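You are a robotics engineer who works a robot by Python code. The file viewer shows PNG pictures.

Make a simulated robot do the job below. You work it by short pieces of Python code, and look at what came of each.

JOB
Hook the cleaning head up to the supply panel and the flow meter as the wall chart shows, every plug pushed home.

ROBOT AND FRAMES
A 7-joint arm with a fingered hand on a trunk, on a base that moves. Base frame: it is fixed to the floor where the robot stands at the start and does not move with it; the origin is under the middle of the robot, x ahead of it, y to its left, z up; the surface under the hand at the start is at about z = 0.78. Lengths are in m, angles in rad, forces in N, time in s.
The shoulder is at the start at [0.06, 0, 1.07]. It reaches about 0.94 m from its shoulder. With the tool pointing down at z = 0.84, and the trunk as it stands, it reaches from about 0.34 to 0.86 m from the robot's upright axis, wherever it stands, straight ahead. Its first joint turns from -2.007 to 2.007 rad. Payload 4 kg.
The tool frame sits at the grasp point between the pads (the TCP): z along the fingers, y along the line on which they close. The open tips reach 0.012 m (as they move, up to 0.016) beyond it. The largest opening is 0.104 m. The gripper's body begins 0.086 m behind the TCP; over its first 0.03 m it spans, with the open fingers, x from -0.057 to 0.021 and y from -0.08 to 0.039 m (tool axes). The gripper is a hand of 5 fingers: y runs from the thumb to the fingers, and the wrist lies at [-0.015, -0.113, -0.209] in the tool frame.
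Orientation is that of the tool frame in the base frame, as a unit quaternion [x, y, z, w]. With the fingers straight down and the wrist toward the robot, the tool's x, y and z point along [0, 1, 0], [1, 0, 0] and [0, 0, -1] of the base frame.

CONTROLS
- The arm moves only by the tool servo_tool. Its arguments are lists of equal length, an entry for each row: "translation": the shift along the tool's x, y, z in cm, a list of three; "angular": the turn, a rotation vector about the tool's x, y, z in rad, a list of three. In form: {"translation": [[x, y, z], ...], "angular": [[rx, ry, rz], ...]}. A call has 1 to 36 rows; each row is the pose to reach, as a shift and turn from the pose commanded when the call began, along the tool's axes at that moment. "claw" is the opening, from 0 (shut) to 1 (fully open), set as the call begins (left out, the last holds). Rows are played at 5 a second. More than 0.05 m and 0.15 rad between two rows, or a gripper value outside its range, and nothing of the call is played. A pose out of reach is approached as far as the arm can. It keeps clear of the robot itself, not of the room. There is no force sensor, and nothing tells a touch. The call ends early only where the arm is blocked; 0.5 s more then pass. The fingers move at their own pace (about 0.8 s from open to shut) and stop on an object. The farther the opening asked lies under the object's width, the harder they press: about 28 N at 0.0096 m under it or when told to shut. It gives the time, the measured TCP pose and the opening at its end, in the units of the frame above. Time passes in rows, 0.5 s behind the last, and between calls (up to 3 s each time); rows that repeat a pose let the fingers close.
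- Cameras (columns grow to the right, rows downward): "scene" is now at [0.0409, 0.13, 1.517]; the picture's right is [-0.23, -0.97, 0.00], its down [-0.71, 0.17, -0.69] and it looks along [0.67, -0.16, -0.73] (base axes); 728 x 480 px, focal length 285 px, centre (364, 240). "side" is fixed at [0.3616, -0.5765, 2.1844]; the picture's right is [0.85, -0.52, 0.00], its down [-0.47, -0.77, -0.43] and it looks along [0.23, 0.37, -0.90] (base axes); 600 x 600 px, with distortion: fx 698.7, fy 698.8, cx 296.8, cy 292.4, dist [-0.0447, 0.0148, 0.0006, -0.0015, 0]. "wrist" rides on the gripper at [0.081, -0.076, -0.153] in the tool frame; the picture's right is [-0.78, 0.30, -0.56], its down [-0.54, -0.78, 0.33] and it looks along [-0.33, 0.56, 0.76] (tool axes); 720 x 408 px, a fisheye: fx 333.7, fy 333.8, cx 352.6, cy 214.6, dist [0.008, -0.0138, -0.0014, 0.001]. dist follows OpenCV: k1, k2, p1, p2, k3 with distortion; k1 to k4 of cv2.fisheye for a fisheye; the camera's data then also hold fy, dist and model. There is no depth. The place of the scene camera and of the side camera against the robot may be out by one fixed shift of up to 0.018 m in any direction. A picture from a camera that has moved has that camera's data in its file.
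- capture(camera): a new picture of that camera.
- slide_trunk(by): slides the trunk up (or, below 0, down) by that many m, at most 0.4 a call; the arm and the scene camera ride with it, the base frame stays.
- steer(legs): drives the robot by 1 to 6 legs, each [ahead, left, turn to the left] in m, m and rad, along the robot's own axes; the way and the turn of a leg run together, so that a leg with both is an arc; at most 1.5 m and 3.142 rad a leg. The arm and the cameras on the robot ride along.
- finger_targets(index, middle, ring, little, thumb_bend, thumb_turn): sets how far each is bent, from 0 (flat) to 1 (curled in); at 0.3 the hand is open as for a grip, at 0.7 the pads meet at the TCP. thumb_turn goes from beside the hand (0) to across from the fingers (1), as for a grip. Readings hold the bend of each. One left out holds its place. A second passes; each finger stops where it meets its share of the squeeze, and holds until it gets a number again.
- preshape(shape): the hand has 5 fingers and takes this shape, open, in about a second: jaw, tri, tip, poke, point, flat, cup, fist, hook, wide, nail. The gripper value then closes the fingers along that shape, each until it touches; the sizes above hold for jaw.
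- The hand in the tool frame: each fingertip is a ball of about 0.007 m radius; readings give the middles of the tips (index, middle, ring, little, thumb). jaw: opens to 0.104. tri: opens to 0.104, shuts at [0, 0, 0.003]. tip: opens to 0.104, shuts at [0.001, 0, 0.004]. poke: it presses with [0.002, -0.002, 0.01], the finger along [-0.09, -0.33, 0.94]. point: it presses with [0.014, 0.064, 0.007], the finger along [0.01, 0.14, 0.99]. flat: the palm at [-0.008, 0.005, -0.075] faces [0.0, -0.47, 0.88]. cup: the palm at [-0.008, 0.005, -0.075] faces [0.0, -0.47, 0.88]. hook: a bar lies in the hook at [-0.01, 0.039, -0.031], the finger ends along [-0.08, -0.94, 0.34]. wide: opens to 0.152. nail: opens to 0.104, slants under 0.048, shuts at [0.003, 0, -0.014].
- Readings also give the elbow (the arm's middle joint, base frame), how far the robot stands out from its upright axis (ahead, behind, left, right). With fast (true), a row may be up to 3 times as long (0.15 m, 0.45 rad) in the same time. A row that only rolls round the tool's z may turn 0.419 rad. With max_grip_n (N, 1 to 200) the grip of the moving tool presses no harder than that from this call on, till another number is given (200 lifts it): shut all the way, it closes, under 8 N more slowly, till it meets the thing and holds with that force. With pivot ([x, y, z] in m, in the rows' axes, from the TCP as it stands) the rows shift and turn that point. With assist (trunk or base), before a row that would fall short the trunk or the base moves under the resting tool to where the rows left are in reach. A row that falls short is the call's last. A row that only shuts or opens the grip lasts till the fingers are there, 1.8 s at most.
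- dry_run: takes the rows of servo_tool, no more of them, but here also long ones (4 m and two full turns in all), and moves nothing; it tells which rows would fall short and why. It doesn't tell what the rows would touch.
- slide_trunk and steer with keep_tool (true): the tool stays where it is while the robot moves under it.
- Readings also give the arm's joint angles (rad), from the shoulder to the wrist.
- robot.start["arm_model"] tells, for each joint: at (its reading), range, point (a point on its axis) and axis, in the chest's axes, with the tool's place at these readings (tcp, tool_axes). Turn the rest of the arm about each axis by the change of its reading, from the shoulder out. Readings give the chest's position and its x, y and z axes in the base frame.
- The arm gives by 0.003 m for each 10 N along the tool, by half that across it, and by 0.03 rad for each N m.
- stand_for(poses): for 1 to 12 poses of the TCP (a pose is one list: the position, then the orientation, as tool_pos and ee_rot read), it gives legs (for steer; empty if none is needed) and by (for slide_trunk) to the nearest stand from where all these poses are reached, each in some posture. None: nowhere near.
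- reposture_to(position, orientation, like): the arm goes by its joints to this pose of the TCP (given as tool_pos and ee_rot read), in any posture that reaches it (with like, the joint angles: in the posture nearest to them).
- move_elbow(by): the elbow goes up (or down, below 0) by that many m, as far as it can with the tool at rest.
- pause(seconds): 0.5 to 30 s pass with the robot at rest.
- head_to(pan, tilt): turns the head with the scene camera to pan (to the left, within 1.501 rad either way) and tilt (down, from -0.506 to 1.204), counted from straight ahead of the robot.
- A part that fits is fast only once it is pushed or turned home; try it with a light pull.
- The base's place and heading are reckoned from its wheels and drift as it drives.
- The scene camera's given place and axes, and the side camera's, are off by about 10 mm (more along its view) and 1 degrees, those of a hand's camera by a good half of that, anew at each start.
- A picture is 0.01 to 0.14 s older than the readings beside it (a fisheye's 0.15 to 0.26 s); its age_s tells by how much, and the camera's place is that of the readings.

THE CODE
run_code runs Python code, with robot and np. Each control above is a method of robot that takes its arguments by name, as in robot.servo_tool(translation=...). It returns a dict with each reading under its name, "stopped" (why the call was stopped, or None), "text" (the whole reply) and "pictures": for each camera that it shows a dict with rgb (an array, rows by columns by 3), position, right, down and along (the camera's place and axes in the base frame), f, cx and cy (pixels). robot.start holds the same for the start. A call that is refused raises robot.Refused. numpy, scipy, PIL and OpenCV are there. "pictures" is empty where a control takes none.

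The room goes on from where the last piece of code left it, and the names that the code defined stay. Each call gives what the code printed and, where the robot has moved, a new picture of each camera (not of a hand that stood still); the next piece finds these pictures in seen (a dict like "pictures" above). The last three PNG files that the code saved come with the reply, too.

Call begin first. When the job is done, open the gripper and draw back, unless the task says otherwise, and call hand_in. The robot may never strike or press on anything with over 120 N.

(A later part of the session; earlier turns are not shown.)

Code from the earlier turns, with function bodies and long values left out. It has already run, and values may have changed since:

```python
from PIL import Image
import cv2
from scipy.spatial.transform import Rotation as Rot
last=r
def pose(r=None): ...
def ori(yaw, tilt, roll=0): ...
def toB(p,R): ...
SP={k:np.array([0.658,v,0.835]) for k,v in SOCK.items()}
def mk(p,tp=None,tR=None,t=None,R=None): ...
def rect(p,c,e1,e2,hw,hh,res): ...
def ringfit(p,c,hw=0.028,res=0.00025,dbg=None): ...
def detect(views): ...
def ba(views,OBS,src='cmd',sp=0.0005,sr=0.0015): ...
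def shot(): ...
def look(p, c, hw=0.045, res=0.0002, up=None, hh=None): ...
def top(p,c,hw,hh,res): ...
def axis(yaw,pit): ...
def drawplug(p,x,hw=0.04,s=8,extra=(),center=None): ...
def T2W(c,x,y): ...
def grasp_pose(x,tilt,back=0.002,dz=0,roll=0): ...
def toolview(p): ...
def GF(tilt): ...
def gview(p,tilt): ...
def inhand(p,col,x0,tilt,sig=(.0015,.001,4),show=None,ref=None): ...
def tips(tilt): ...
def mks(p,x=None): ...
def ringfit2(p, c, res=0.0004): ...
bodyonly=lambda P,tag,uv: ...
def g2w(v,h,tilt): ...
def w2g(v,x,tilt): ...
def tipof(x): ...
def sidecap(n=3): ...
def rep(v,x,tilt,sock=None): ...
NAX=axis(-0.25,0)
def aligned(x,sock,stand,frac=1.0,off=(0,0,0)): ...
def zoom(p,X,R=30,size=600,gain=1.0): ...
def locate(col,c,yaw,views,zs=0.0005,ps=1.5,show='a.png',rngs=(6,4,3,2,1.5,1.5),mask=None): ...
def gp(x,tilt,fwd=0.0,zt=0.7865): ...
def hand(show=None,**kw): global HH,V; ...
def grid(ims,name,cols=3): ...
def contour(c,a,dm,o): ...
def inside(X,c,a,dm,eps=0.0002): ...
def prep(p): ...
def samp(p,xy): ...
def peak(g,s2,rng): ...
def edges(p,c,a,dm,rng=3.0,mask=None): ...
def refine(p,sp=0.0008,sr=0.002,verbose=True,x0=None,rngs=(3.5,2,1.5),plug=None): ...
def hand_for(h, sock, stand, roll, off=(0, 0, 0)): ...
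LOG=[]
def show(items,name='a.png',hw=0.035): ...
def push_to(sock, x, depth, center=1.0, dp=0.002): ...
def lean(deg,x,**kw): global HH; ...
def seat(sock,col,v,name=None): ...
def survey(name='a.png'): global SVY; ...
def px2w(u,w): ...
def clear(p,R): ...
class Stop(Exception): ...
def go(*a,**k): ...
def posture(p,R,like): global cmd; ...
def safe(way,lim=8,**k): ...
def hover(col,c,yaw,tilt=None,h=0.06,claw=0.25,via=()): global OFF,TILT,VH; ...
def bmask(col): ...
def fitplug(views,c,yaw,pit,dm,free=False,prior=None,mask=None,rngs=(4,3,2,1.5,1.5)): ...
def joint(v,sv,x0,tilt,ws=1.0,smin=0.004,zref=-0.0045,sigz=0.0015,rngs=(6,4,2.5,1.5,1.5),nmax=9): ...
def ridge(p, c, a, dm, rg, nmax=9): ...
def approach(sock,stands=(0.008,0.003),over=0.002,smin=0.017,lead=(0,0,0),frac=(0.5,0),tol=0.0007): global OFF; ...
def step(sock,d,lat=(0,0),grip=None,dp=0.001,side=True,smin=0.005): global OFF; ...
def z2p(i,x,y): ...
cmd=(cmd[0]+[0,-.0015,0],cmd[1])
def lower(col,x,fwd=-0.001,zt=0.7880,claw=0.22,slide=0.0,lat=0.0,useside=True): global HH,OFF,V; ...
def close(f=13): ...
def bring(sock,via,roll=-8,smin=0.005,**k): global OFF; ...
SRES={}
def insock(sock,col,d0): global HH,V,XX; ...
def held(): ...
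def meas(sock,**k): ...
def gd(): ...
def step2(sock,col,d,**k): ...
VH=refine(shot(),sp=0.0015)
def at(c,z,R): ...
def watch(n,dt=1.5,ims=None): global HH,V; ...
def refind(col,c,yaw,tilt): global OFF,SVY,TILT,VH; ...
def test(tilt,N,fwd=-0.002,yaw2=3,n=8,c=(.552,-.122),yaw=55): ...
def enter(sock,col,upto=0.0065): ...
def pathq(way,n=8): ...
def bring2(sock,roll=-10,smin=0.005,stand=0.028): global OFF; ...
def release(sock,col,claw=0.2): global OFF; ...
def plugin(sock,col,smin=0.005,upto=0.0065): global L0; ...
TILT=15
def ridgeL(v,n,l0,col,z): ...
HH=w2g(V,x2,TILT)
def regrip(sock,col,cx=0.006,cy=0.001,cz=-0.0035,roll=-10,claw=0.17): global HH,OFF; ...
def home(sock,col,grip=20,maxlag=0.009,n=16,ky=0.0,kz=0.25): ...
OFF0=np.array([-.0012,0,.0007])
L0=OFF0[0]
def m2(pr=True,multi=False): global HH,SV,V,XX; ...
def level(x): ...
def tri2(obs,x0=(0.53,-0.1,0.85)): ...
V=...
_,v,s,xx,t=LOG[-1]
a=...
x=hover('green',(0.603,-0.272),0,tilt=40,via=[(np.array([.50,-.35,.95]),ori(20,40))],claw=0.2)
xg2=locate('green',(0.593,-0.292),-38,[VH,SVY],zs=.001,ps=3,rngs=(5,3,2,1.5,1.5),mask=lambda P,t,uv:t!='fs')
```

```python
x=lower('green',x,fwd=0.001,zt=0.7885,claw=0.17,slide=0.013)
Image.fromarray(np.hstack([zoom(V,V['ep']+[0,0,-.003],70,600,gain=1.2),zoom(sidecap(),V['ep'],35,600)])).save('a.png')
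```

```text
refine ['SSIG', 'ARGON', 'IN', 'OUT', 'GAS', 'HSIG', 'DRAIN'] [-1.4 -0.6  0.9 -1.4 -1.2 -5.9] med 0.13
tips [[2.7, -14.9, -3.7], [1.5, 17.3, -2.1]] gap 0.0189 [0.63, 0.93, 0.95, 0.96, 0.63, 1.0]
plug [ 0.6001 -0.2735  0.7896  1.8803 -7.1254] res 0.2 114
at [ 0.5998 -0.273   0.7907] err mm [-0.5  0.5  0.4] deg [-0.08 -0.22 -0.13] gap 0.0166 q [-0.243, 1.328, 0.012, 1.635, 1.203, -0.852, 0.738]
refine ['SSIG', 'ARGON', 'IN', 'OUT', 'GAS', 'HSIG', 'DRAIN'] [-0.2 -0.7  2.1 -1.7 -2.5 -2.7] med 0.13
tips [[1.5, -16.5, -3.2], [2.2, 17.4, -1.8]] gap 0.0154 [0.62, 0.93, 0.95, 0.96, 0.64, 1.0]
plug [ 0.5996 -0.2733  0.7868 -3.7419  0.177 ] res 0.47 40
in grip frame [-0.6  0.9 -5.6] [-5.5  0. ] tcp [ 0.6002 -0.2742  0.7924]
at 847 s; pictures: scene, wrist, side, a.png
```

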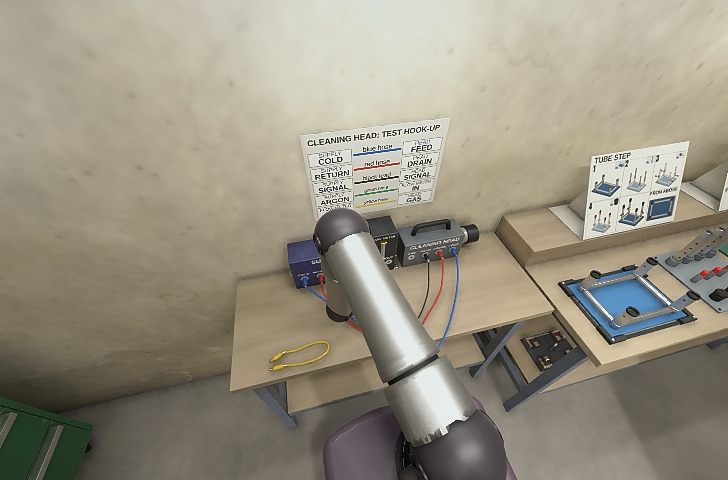

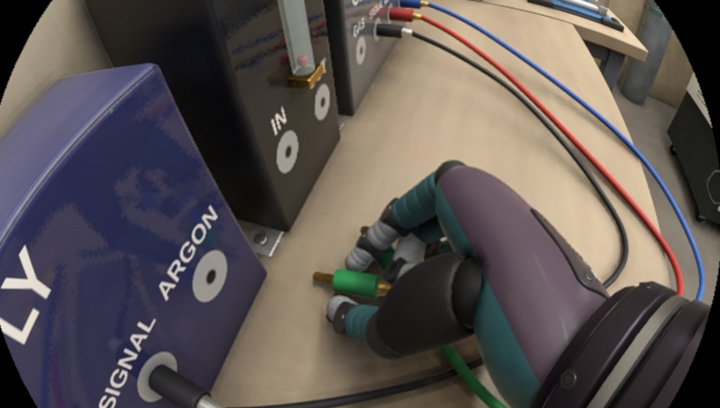

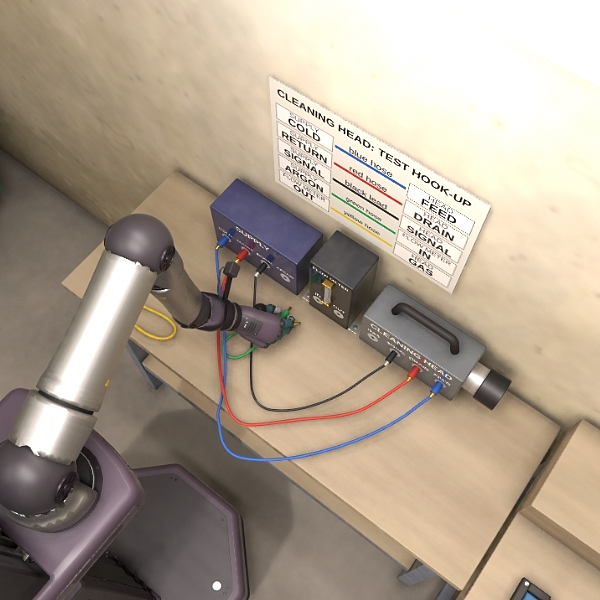

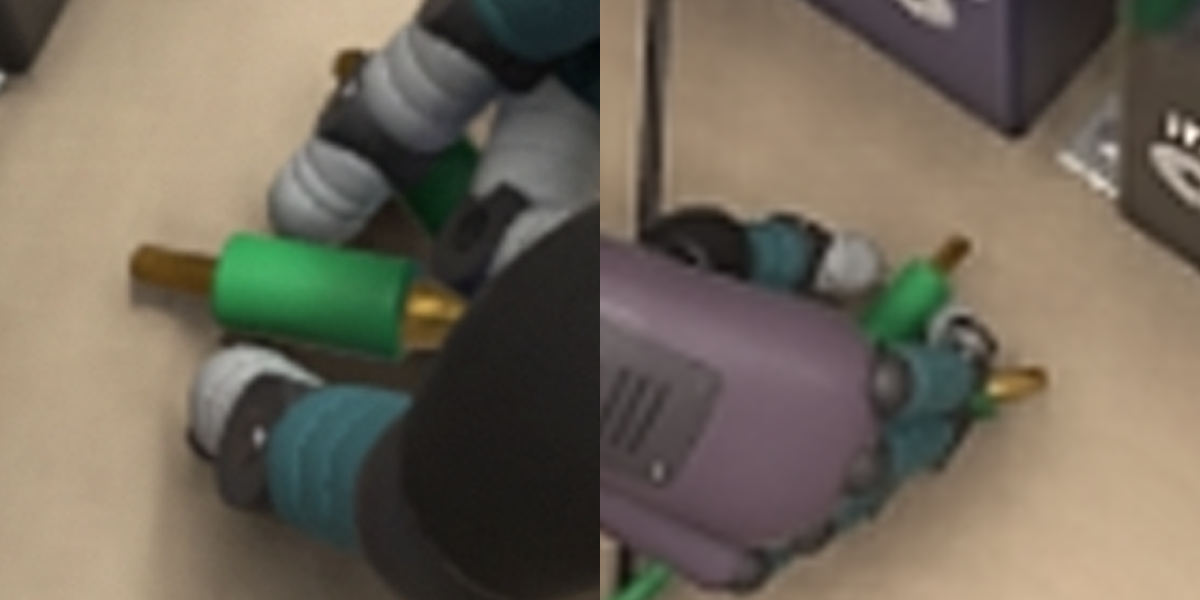

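```python
z0=cmd[0][2]
close(8);print(gd())
if held():
    p=cmd[0].copy()
    go([(np.array([p[0],p[1],z0+.032]),None),(np.array([0.592,-0.36,z0+.028]),ori(-10,40)),(np.array([0.592,-0.365,z0+.002]),ori(-10,40))],dp=0.012,hold=1,quiet=True)
    print(gd())
    go((cmd[0],None),claw=0.2,max_grip_n=200,hold=3,quiet=True)
    go((cmd[0]+[-.01,0,.05],None),dp=0.015,quiet=True)
    safe([(np.array([.50,-.42,.95]),ori(25,40)),(np.array([.48,-.50,.97]),ori(55,40))],dp=0.04,hold=1)
    survey('c.png')
```

```text
tips [[2.8, -11.8, -2.6], [2.4, 11.9, -2.6]] gap 0.0086 [0.65, 0.99, 1.0, 1.0, 0.68, 1.0]
23.7
23.7
at [ 0.4779 -0.5     0.9693] err mm [-2.1 -0.  -0.7] deg [ 0.07 -0.01 -0.39] gap 0.0213 q [0.756, 0.806, -0.133, 1.972, -1.244, -0.829, 1.436]
at 860 s; pictures: scene, wrist, side, c.png
```

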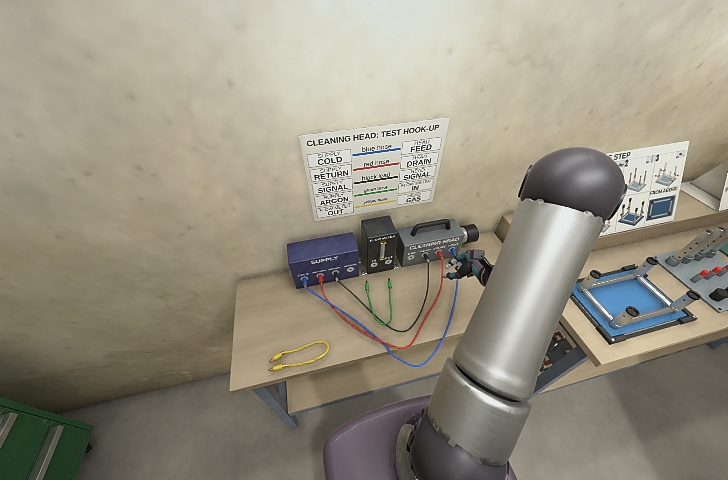

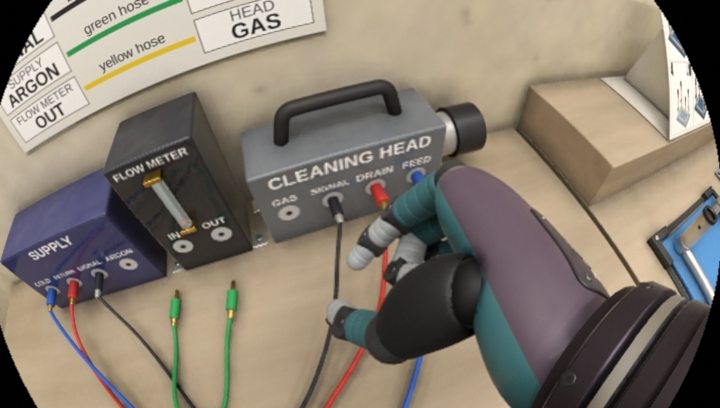

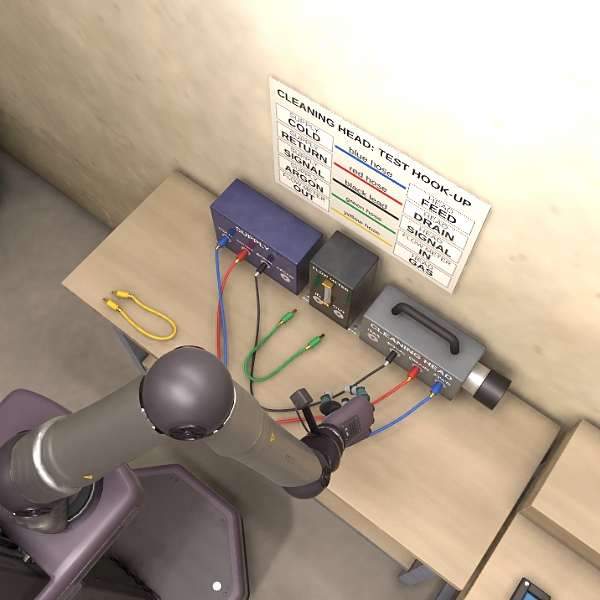

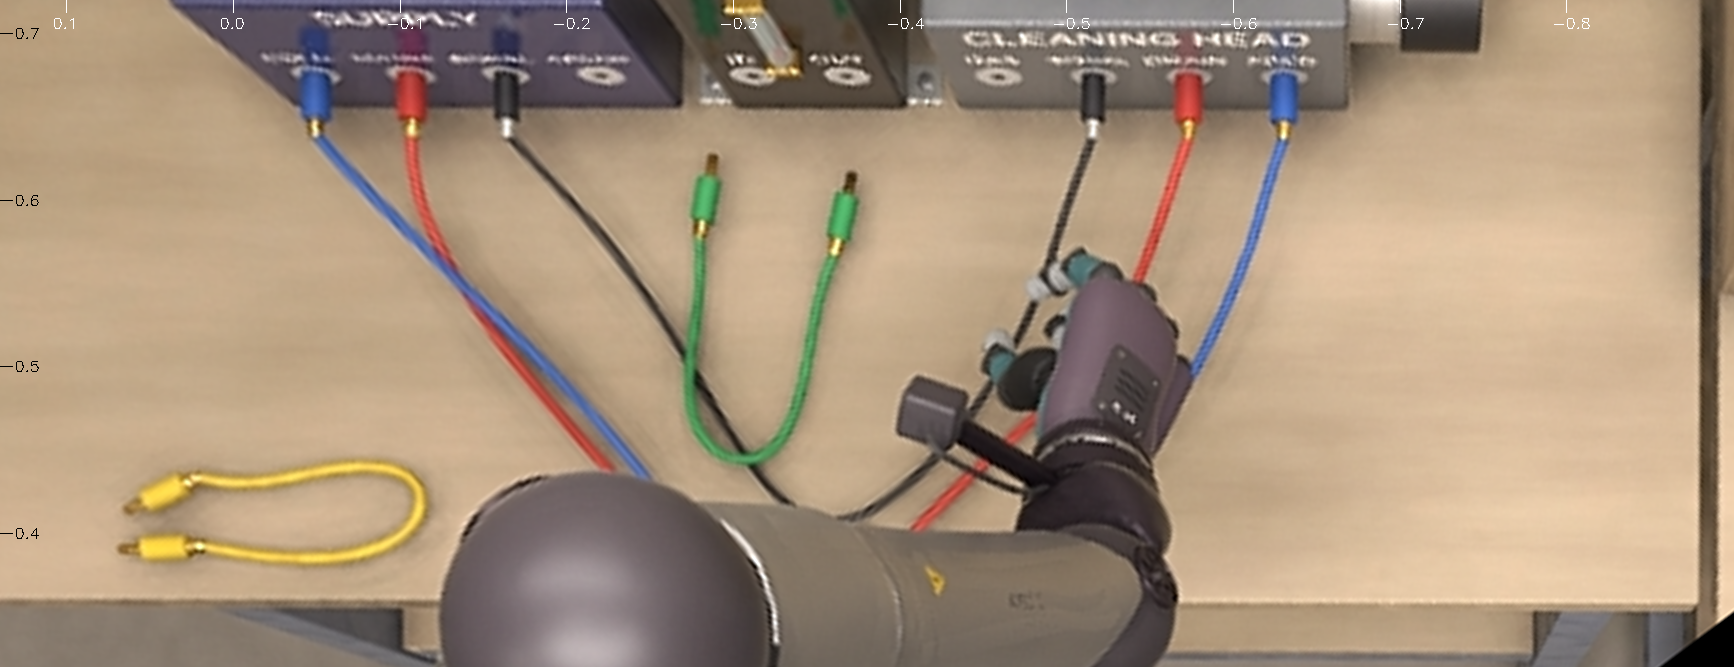

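```python
x=hover('green',(0.602,-0.283),-8,tilt=40,via=[(np.array([.50,-.35,.95]),ori(20,40))],claw=0.18)
x=lower('green',x,fwd=-0.003,zt=0.7868,claw=0.17)
Image.fromarray(np.hstack([zoom(V,V['ep']+[0,0,-.003],70,600,gain=1.2),zoom(sidecap(),V['ep'],35,600)])).save('a.png')
print(cmd[0],pose()[0])
def hand_for2(h,sock,stand,roll,pitch,off=(0,0,0)):
    a=axis(h[3],h[4]);rv=np.cross(a,[1,0,0]);n=np.linalg.norm(rv);Q=Rot.from_rotvec(rv/max(n,1e-9)*np.arccos(a[0])).as_matrix()
    M=Rot.from_euler('z',-0.25,degrees=True).as_matrix()@Rot.from_euler('y',-pitch,degrees=True).as_matrix()@Rot.from_euler('x',roll,degrees=True).as_matrix()@Q
    return SP[sock]-NAX*stand+np.array(off)-M@tipof(h),M@GF(TILT)
def aligned2(x,sock,stand,pitch,off=(0,0,0),yaw=-0.25):
    a=axis(x[3],x[4]);b=axis(yaw,pitch);rv=np.cross(a,b);rv=rv/max(np.linalg.norm(rv),1e-9)*np.arccos(np.clip(a@b,-1,1))
    Q=Rot.from_rotvec(rv).as_matrix();t=tipof(x);tg=SP[sock]-NAX*stand+np.array(off)
    return tg+Q@(cmd[0]-t),Q@cmd[1]
h=HH.copy();h[:5]=(.005,0,-.0035,0,0)
for pit in (0,13,18):
    p,R=hand_for2(h,'ARGON',0.02,-10,pit);print(pit,p,clear(p,R))
pathq([hand_for2(h,'ARGON',0.02,-10,13),hand_for2(h,'ARGON',0.0,-10,13),hand_for2(h,'ARGON',-0.015,-10,0)])
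```

```text
clear [128.  89. 115.  98.  98. 172.  80.  71.] [ 72.  29.  62.  39.  38. 112.  20.  11.]
at [ 0.5733 -0.2767  0.8497] err mm [-1.6  3.   0.5] deg [-0.08  0.24 -0.16] gap 0.0201 q [-0.257, 1.166, 0.056, 1.744, 1.459, -0.915, 0.646]
refine ['ARGON', 'IN', 'OUT', 'GAS', 'HSIG', 'DRAIN'] [-1.6  0.2  0.9  0.7  0.3 -3.7] med 0.15
plug [  0.5997  -0.2837   0.7878 -10.364   -1.0279] res 0.22 116
refine ['ARGON', 'IN', 'OUT', 'GAS', 'HSIG', 'DRAIN'] [-1.5  0.1  0.6 -1.   0.5  1.4] med 0.13
tips [[3.6, -16.1, -3.0], [1.7, 16.8, -2.0]] gap 0.0142 [0.62, 0.93, 0.95, 0.96, 0.64, 1.0]
plug [ 0.5998 -0.284   0.7878 -9.4769 -0.4491] res 0.22 126
at [ 0.5944 -0.2833  0.792 ] err mm [-1.7  0.4  3.1] deg [ 0.2  -0.4  -0.25] gap 0.0143 q [-0.243, 1.344, 0.047, 1.557, 1.457, -0.909, 0.649]
refine ['ARGON', 'IN', 'OUT', 'GAS', 'HSIG', 'DRAIN'] [-0.6 -0.2  2.7  2.9 -0.1 -4.6] med 0.14
tips [[1.8, -15.5, -2.6], [3.5, 16.1, -1.4]] gap 0.021 [0.63, 0.93, 0.95, 0.96, 0.62, 1.0]
plug [  0.6001  -0.2844   0.7868 -10.0461  -0.5549] res 0.3 63
in grip frame [ 4.7  0.2 -4.8] [-0.3 -0.5] tcp [ 0.5955 -0.2838  0.7916]
[ 0.5961 -0.2837  0.7889] [ 0.5953 -0.2834  0.7911]
0 [ 0.6031 -0.2362  0.839 ] [ 97.  67.  93.  76.  87. 140.  60.  53.]
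13 [ 0.6032 -0.2362  0.8316] [117.  56.  80.  76.  61.  96.  62.  47.]
18 [ 0.6036 -0.2362  0.8288] [125.  50.  70.  69.  50.  78.  57.  43.]
  q [-0.43  1.38 -0.    1.57  1.35 -1.14  0.82] err 0.0
  q [-0.4   1.39 -0.    1.51  1.35 -1.13  0.77] err 0.0
  q [-0.37  1.31  0.    1.47  1.53 -0.99  0.39] err 0.0
  min|q6| 0.91 maxstep 0.05
at 868 s; pictures: scene, wrist, side, a.png
```

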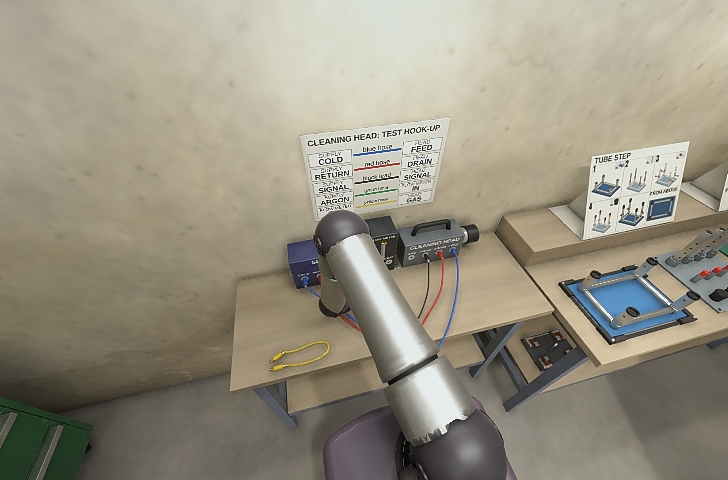

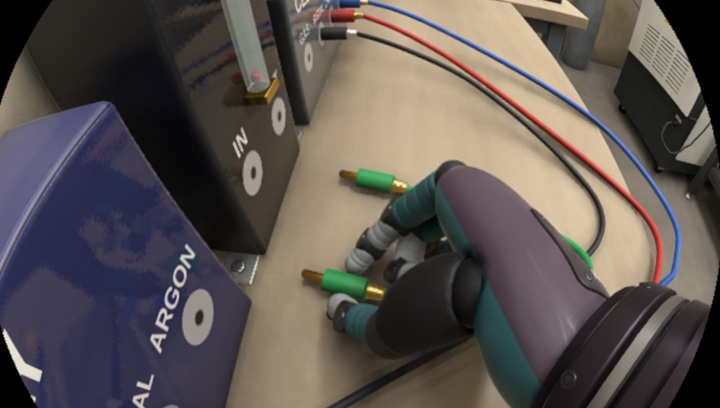

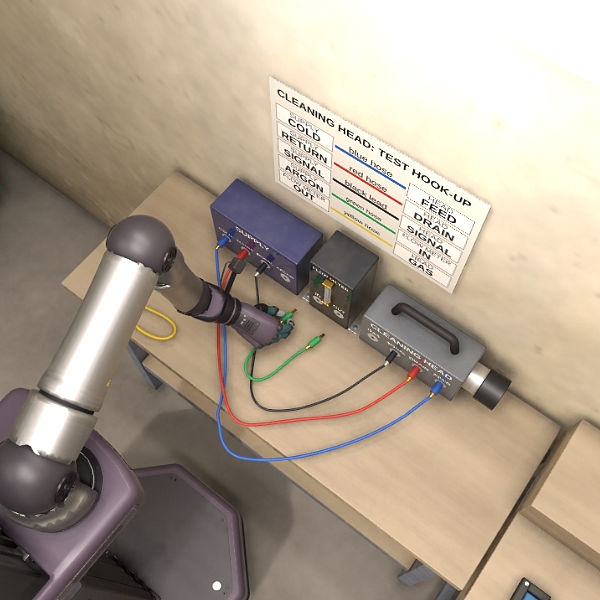

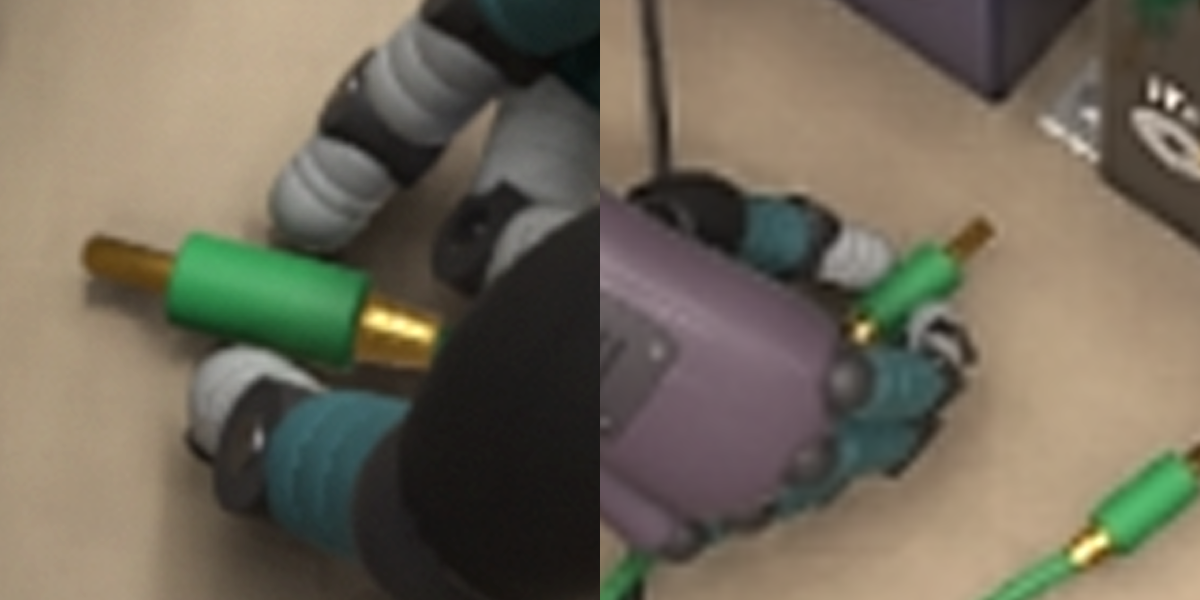

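```python
go((cmd[0]+[0,0,.0014],None),quiet=True,hold=1)
close(8);print(gd())
OFF=np.zeros(6);OFF[0]=-0.0015
HH[:5]=(.0048,0,-.0038,0,0)
PIT=13
p,R=hand_for2(HH,'ARGON',0.022,-10,PIT)
safe([(np.array([cmd[0][0],cmd[0][1]+.004,0.815]),ori(-7,46,-4)),(p-OFF[:3],R)],dp=0.015,da=0.1,hold=1,quiet=True);tips(TILT)
x=meas('ARGON',smin=0.005,sp=0.0015);OFF=V['off'].copy();print(last['clock'],gd())
safe(aligned2(x,'ARGON',0.010,PIT),lim=0,hold=1,quiet=True);x=meas('ARGON',smin=0.005);OFF=V['off'].copy();print(last['clock'],gd())
show(LOG[-2:])
```

```text
tips [[2.7, -11.8, -1.9], [2.3, 12.7, -0.9]] gap 0.0153 [0.66, 0.97, 1.0, 1.0, 0.64, 1.0]
24.5
tips [[2.7, -11.8, -1.9], [2.3, 12.7, -0.9]] gap 0.0153 [0.66, 0.97, 1.0, 1.0, 0.64, 1.0]
refine ['SSIG', 'ARGON', 'IN', 'OUT', 'GAS', 'HSIG'] [-1.5 -0.1  0.8  5.  -0.4 -6.7] med 0.14
wrist:c(grip) [ 3.5  1.3 -2.4] yaw,pit(grip) [0.2 1.3] | W yaw,pit [-0.3 14.2] tip-sock [-23.6   1.4   2.1]
both: c(grip) [ 3.9  0.7 -3.9] yaw,pit(grip) [0.7 2. ] | W yaw,pit [ 0.4 14.9] tip-sock [-23.    0.9   1.3]
872.7 24.5
refine ['SSIG', 'ARGON', 'IN', 'OUT', 'GAS', 'HSIG'] [-1.2  0.3  0.9  1.4 -1.9 -3.3] med 0.14
wrist:c(grip) [ 3.7  0.9 -3.3] yaw,pit(grip) [-0.7  0.8] | W yaw,pit [-1.7 12.1] tip-sock [-10.    0.1   0.2]
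both: c(grip) [ 3.8  0.6 -3.9] yaw,pit(grip) [-0.4  1.5] | W yaw,pit [-1.2 12.7] tip-sock [-9.8 -0.1 -0.1]
873.9 24.5
at 874 s; pictures: scene, wrist, side, a.png
```

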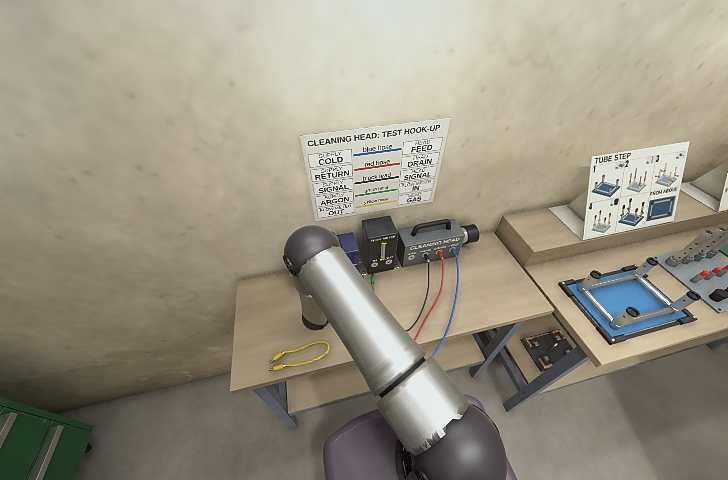

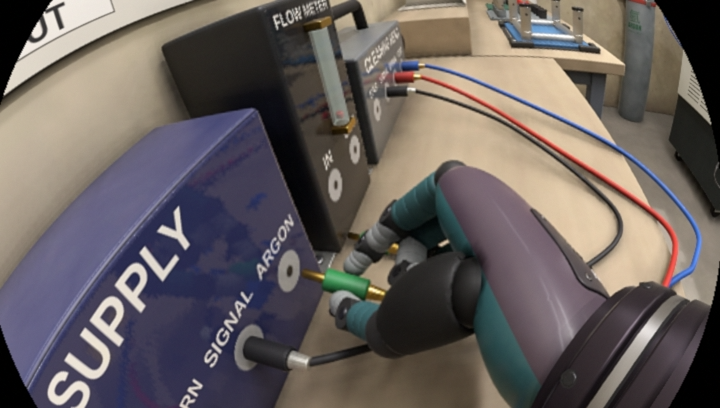

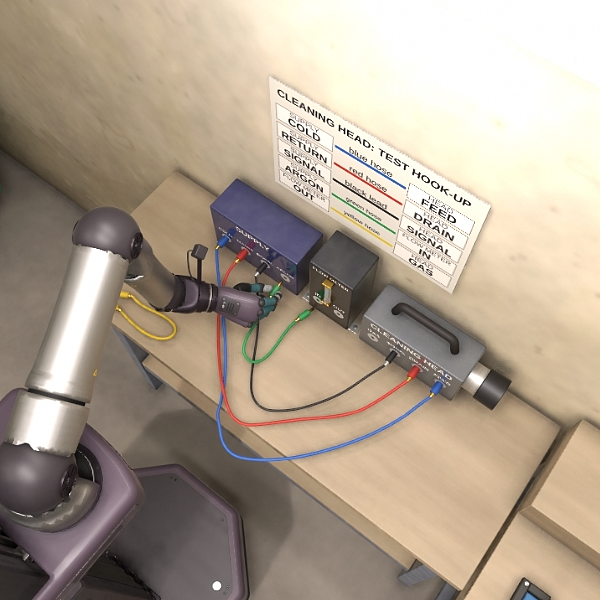

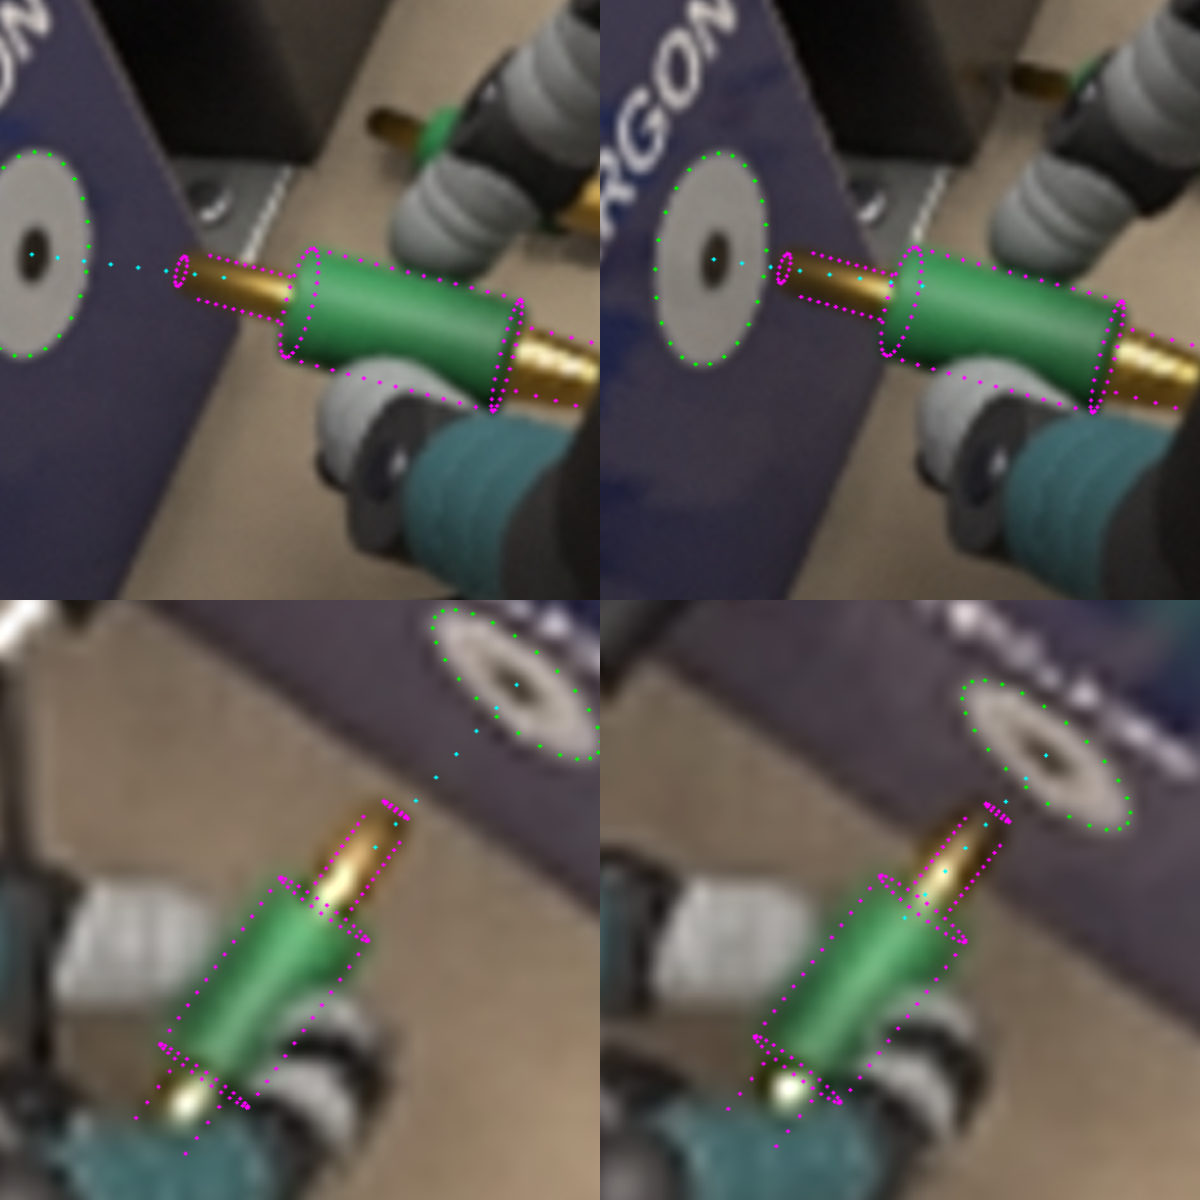

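```python
def nosein(sock,col,pit=10,d1=0.0015,d2=0.0035):
    global OFF,OFF0,L0
    x=meas(sock,smin=0.005,pr=False)
    safe(aligned2(x,sock,0.003,pit),lim=-3,dp=0.008,hold=1,quiet=True);x=meas(sock,smin=0.005);OFF=V['off'].copy()
    for i in range(2):
        e=tipof(x)-SP[sock]
        if np.hypot(e[1],e[2])<0.0008: break
        go(aligned2(x,sock,0.003,x[4],yaw=x[3]),hold=1,quiet=True);x=meas(sock,smin=0.005);OFF=V['off'].copy()
    e=tipof(x)-SP[sock]
    if np.hypot(e[1],e[2])>0.0015: print('not settled');return False
    OFF0=OFF[:3].copy();L0=OFF[0]
    pt=x[4]
    way=[aligned2(x,sock,0.0005,pt,yaw=x[3]),aligned2(x,sock,-d1,pt*0.85,yaw=x[3]),aligned2(x,sock,-(d1+d2)/2,pt*0.4),aligned2(x,sock,-d2,0)]
    go(way,dp=0.002,da=0.045,hold=1,quiet=True);tips(TILT)
    x=meas(sock,smin=0.005,nmax=SP[sock][0]-0.0015,sp=0.0015);print('clock',last['clock'],gd(),'off',(V['off'][:3]-OFF0).round(4))
    d=tipof(x)-SP[sock]
    return d[0]>0.0012 and np.hypot(d[1],d[2])<0.0016 and abs(x[4])<5
ok=nosein('ARGON','green');print(ok)
show(LOG[-2:],hw=.028)
if ok:
    ok=enter('ARGON','green',0.0047);print(ok,gd(),last['clock'])
    if ok:
        et=TILT-HH[4]
        if et<32: lean(35-et,XX)
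        ok=home('ARGON','green');print(ok,gd())
    Image.fromarray(np.hstack([drawplug(V,XX,hw=.04),zoom(sidecap(),SP['ARGON'],22)])).save('b.png')
```

```text
refine ['SSIG', 'ARGON', 'IN', 'OUT', 'GAS', 'HSIG'] [-0.9 -0.1  0.7 -0.2 -2.6 -2. ] med 0.13
wrist:c(grip) [ 3.8  0.9 -2.8] yaw,pit(grip) [-1.8  2.9] | W yaw,pit [-1.  11.5] tip-sock [-3.  -0.6  1.3]
both: c(grip) [ 3.9  0.6 -3.4] yaw,pit(grip) [-1.8  2.8] | W yaw,pit [-1.  11.4] tip-sock [-2.7 -1.   0.8]
refine ['SSIG', 'ARGON', 'IN', 'OUT', 'GAS', 'HSIG'] [-0.8 -0.1  0.7 -1.5 -3.3 -1.4] med 0.15
wrist:c(grip) [ 3.9  0.7 -3. ] yaw,pit(grip) [-1.8  2.4] | W yaw,pit [-1.1 11.1] tip-sock [-2.9  0.2  0.2]
both: c(grip) [ 3.9  0.7 -2.9] yaw,pit(grip) [-2.1  2. ] | W yaw,pit [-1.4 10.7] tip-sock [-2.9  0.1  0.2]
tips [[2.7, -11.8, -1.9], [1.3, 12.8, -1.4]] gap 0.0153 [0.66, 0.97, 1.0, 1.0, 0.64, 1.0]
refine ['SSIG', 'ARGON', 'IN', 'OUT', 'GAS', 'HSIG'] [-1.5 -0.4 -0.3  2.1 -3.7 -4.3] med 0.17
wrist:c(grip) [ 3.5  0.3 -4.1] yaw,pit(grip) [-2.9  2. ] | W yaw,pit [-1.3  0.2] tip-sock [ 2.2 -1.3 -2.2]
both: c(grip) [ 3.2  0.9 -2.9] yaw,pit(grip) [-2.   3.8] | W yaw,pit [-0.1  1.8] tip-sock [ 1.8 -0.  -0.3]
clock 878.5 24.6 off [-0.0007 -0.0002 -0.001 ]
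True
depth 2.3 c-axis [ 0.8 -0.2] ang [-1.9  0.5] lag [-1.6  0.2  0.3] grip c [ 2.2  1.2 -2.9] tips [[2.7, -11.8, -1.9], [1.3, 12.8, -1.4]]
depth 2.2 c-axis [ 0.8 -0.7] ang [-1.8  1.4] lag [-1.8  0.5  0.9] grip c [ 0.9  1.5 -4.1] tips [[3.2, -12.2, -2.6], [1.6, 12.1, -0.5]]
stuck
False 24.4 880.5
at 881 s; pictures: scene, wrist, side, a.png, b.png
```

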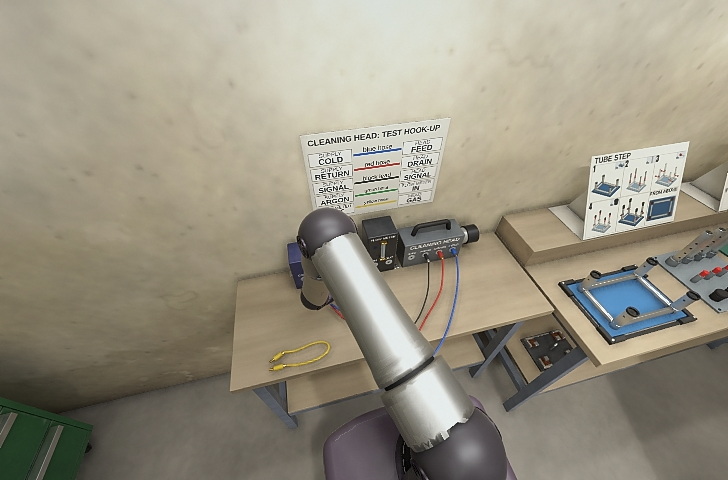

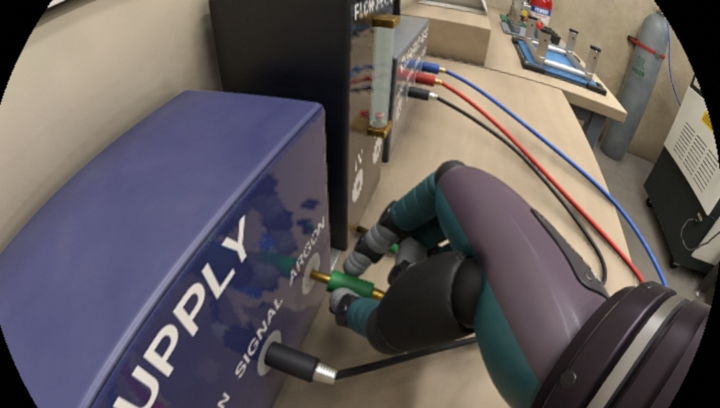

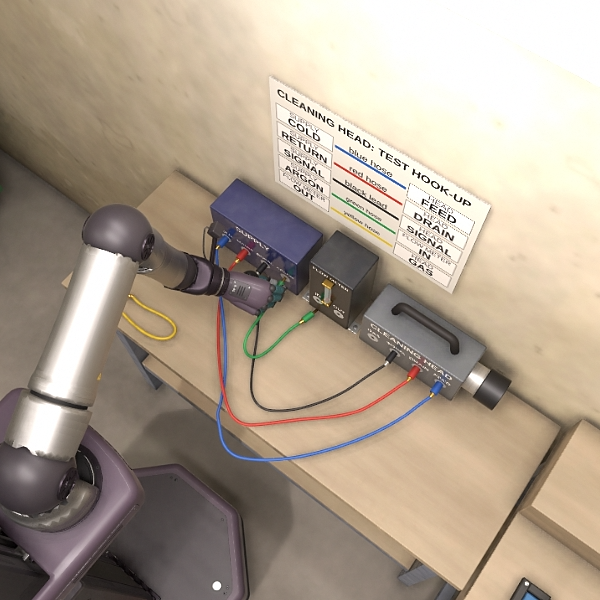

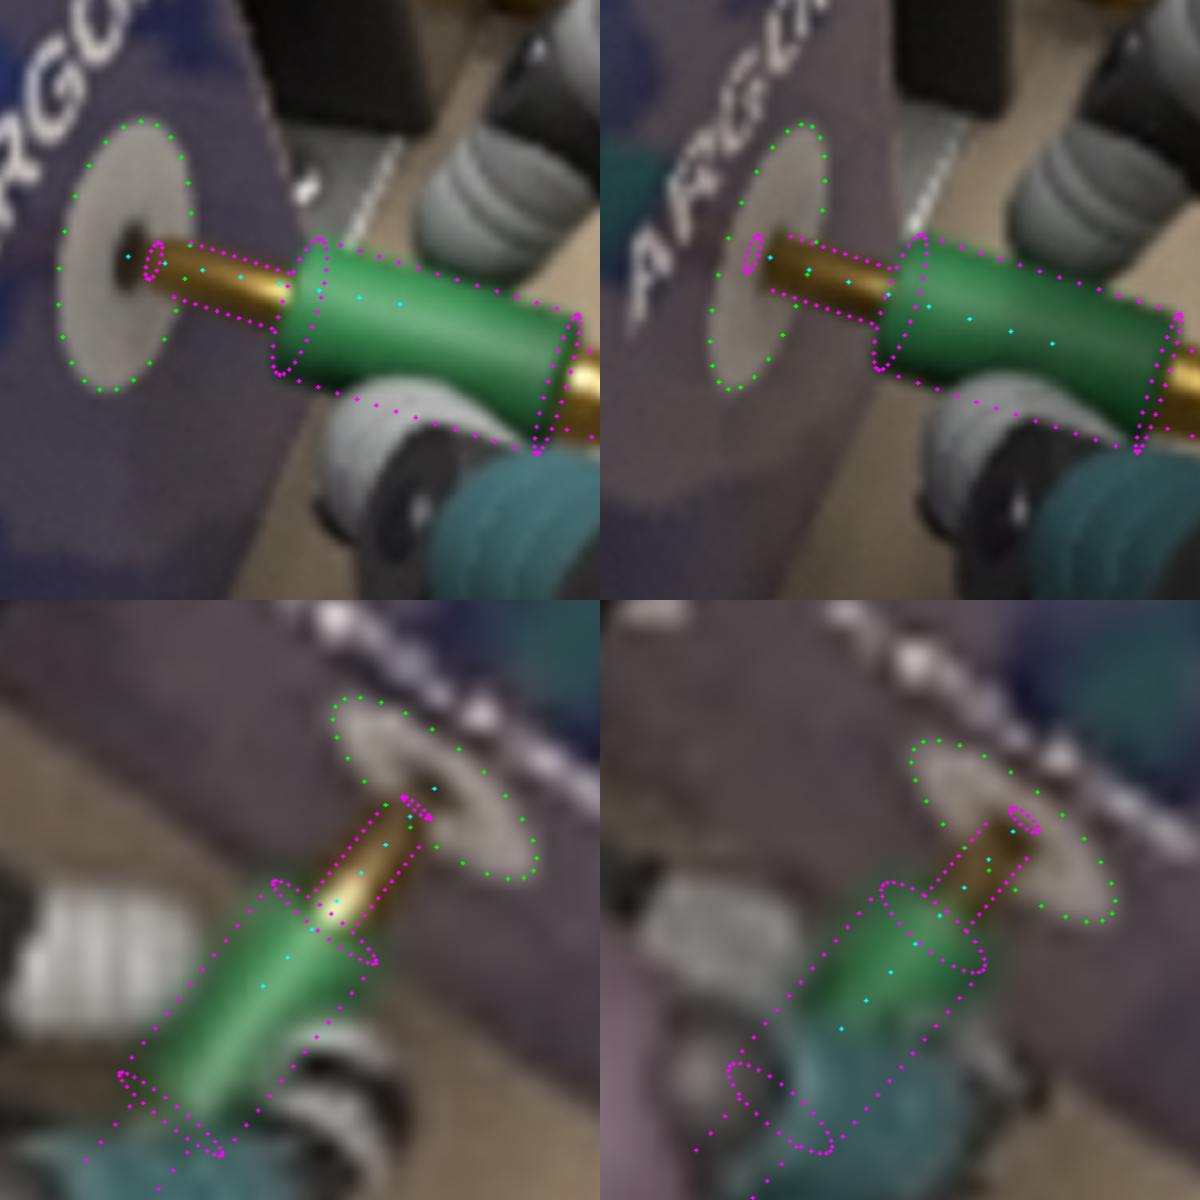

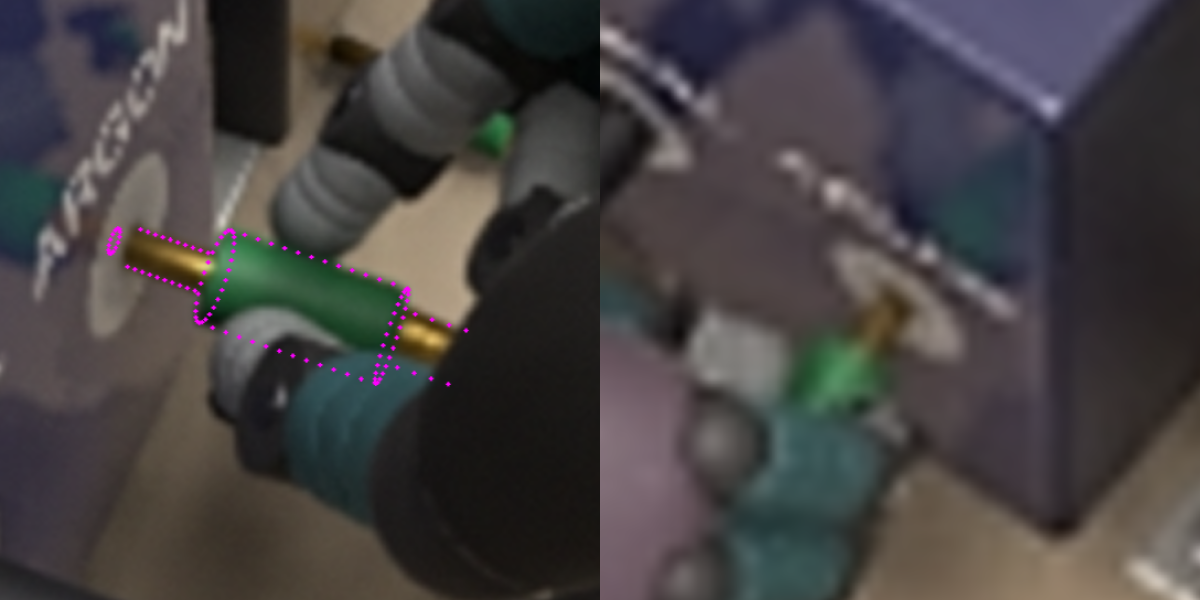

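```python
go((cmd[0],None),claw=0.0,max_grip_n=20,hold=1,quiet=True)
ok=home('ARGON','green');print(ok,gd(),last['clock'])
Image.fromarray(np.hstack([drawplug(V,XX,hw=.04),zoom(sidecap(),SP['ARGON'],22)])).save('b.png')
```

```text
Traceback (most recent call last):
  File "code158", line 2, in <module>
    ok=home('ARGON','green');print(ok,gd(),last['clock'])
  File "code130", line 11, in home
    x=step2(sock,col,st,lat=lat,grip=grip)
  File "code83", line 3, in step2
    if not held(): raise Stop('plug not in hand')
                   ^^^^^^^^^^^^^^^^^^^^^^^^^^^^^^
Stop: plug not in hand
at 882 s; pictures: scene, wrist, side
```

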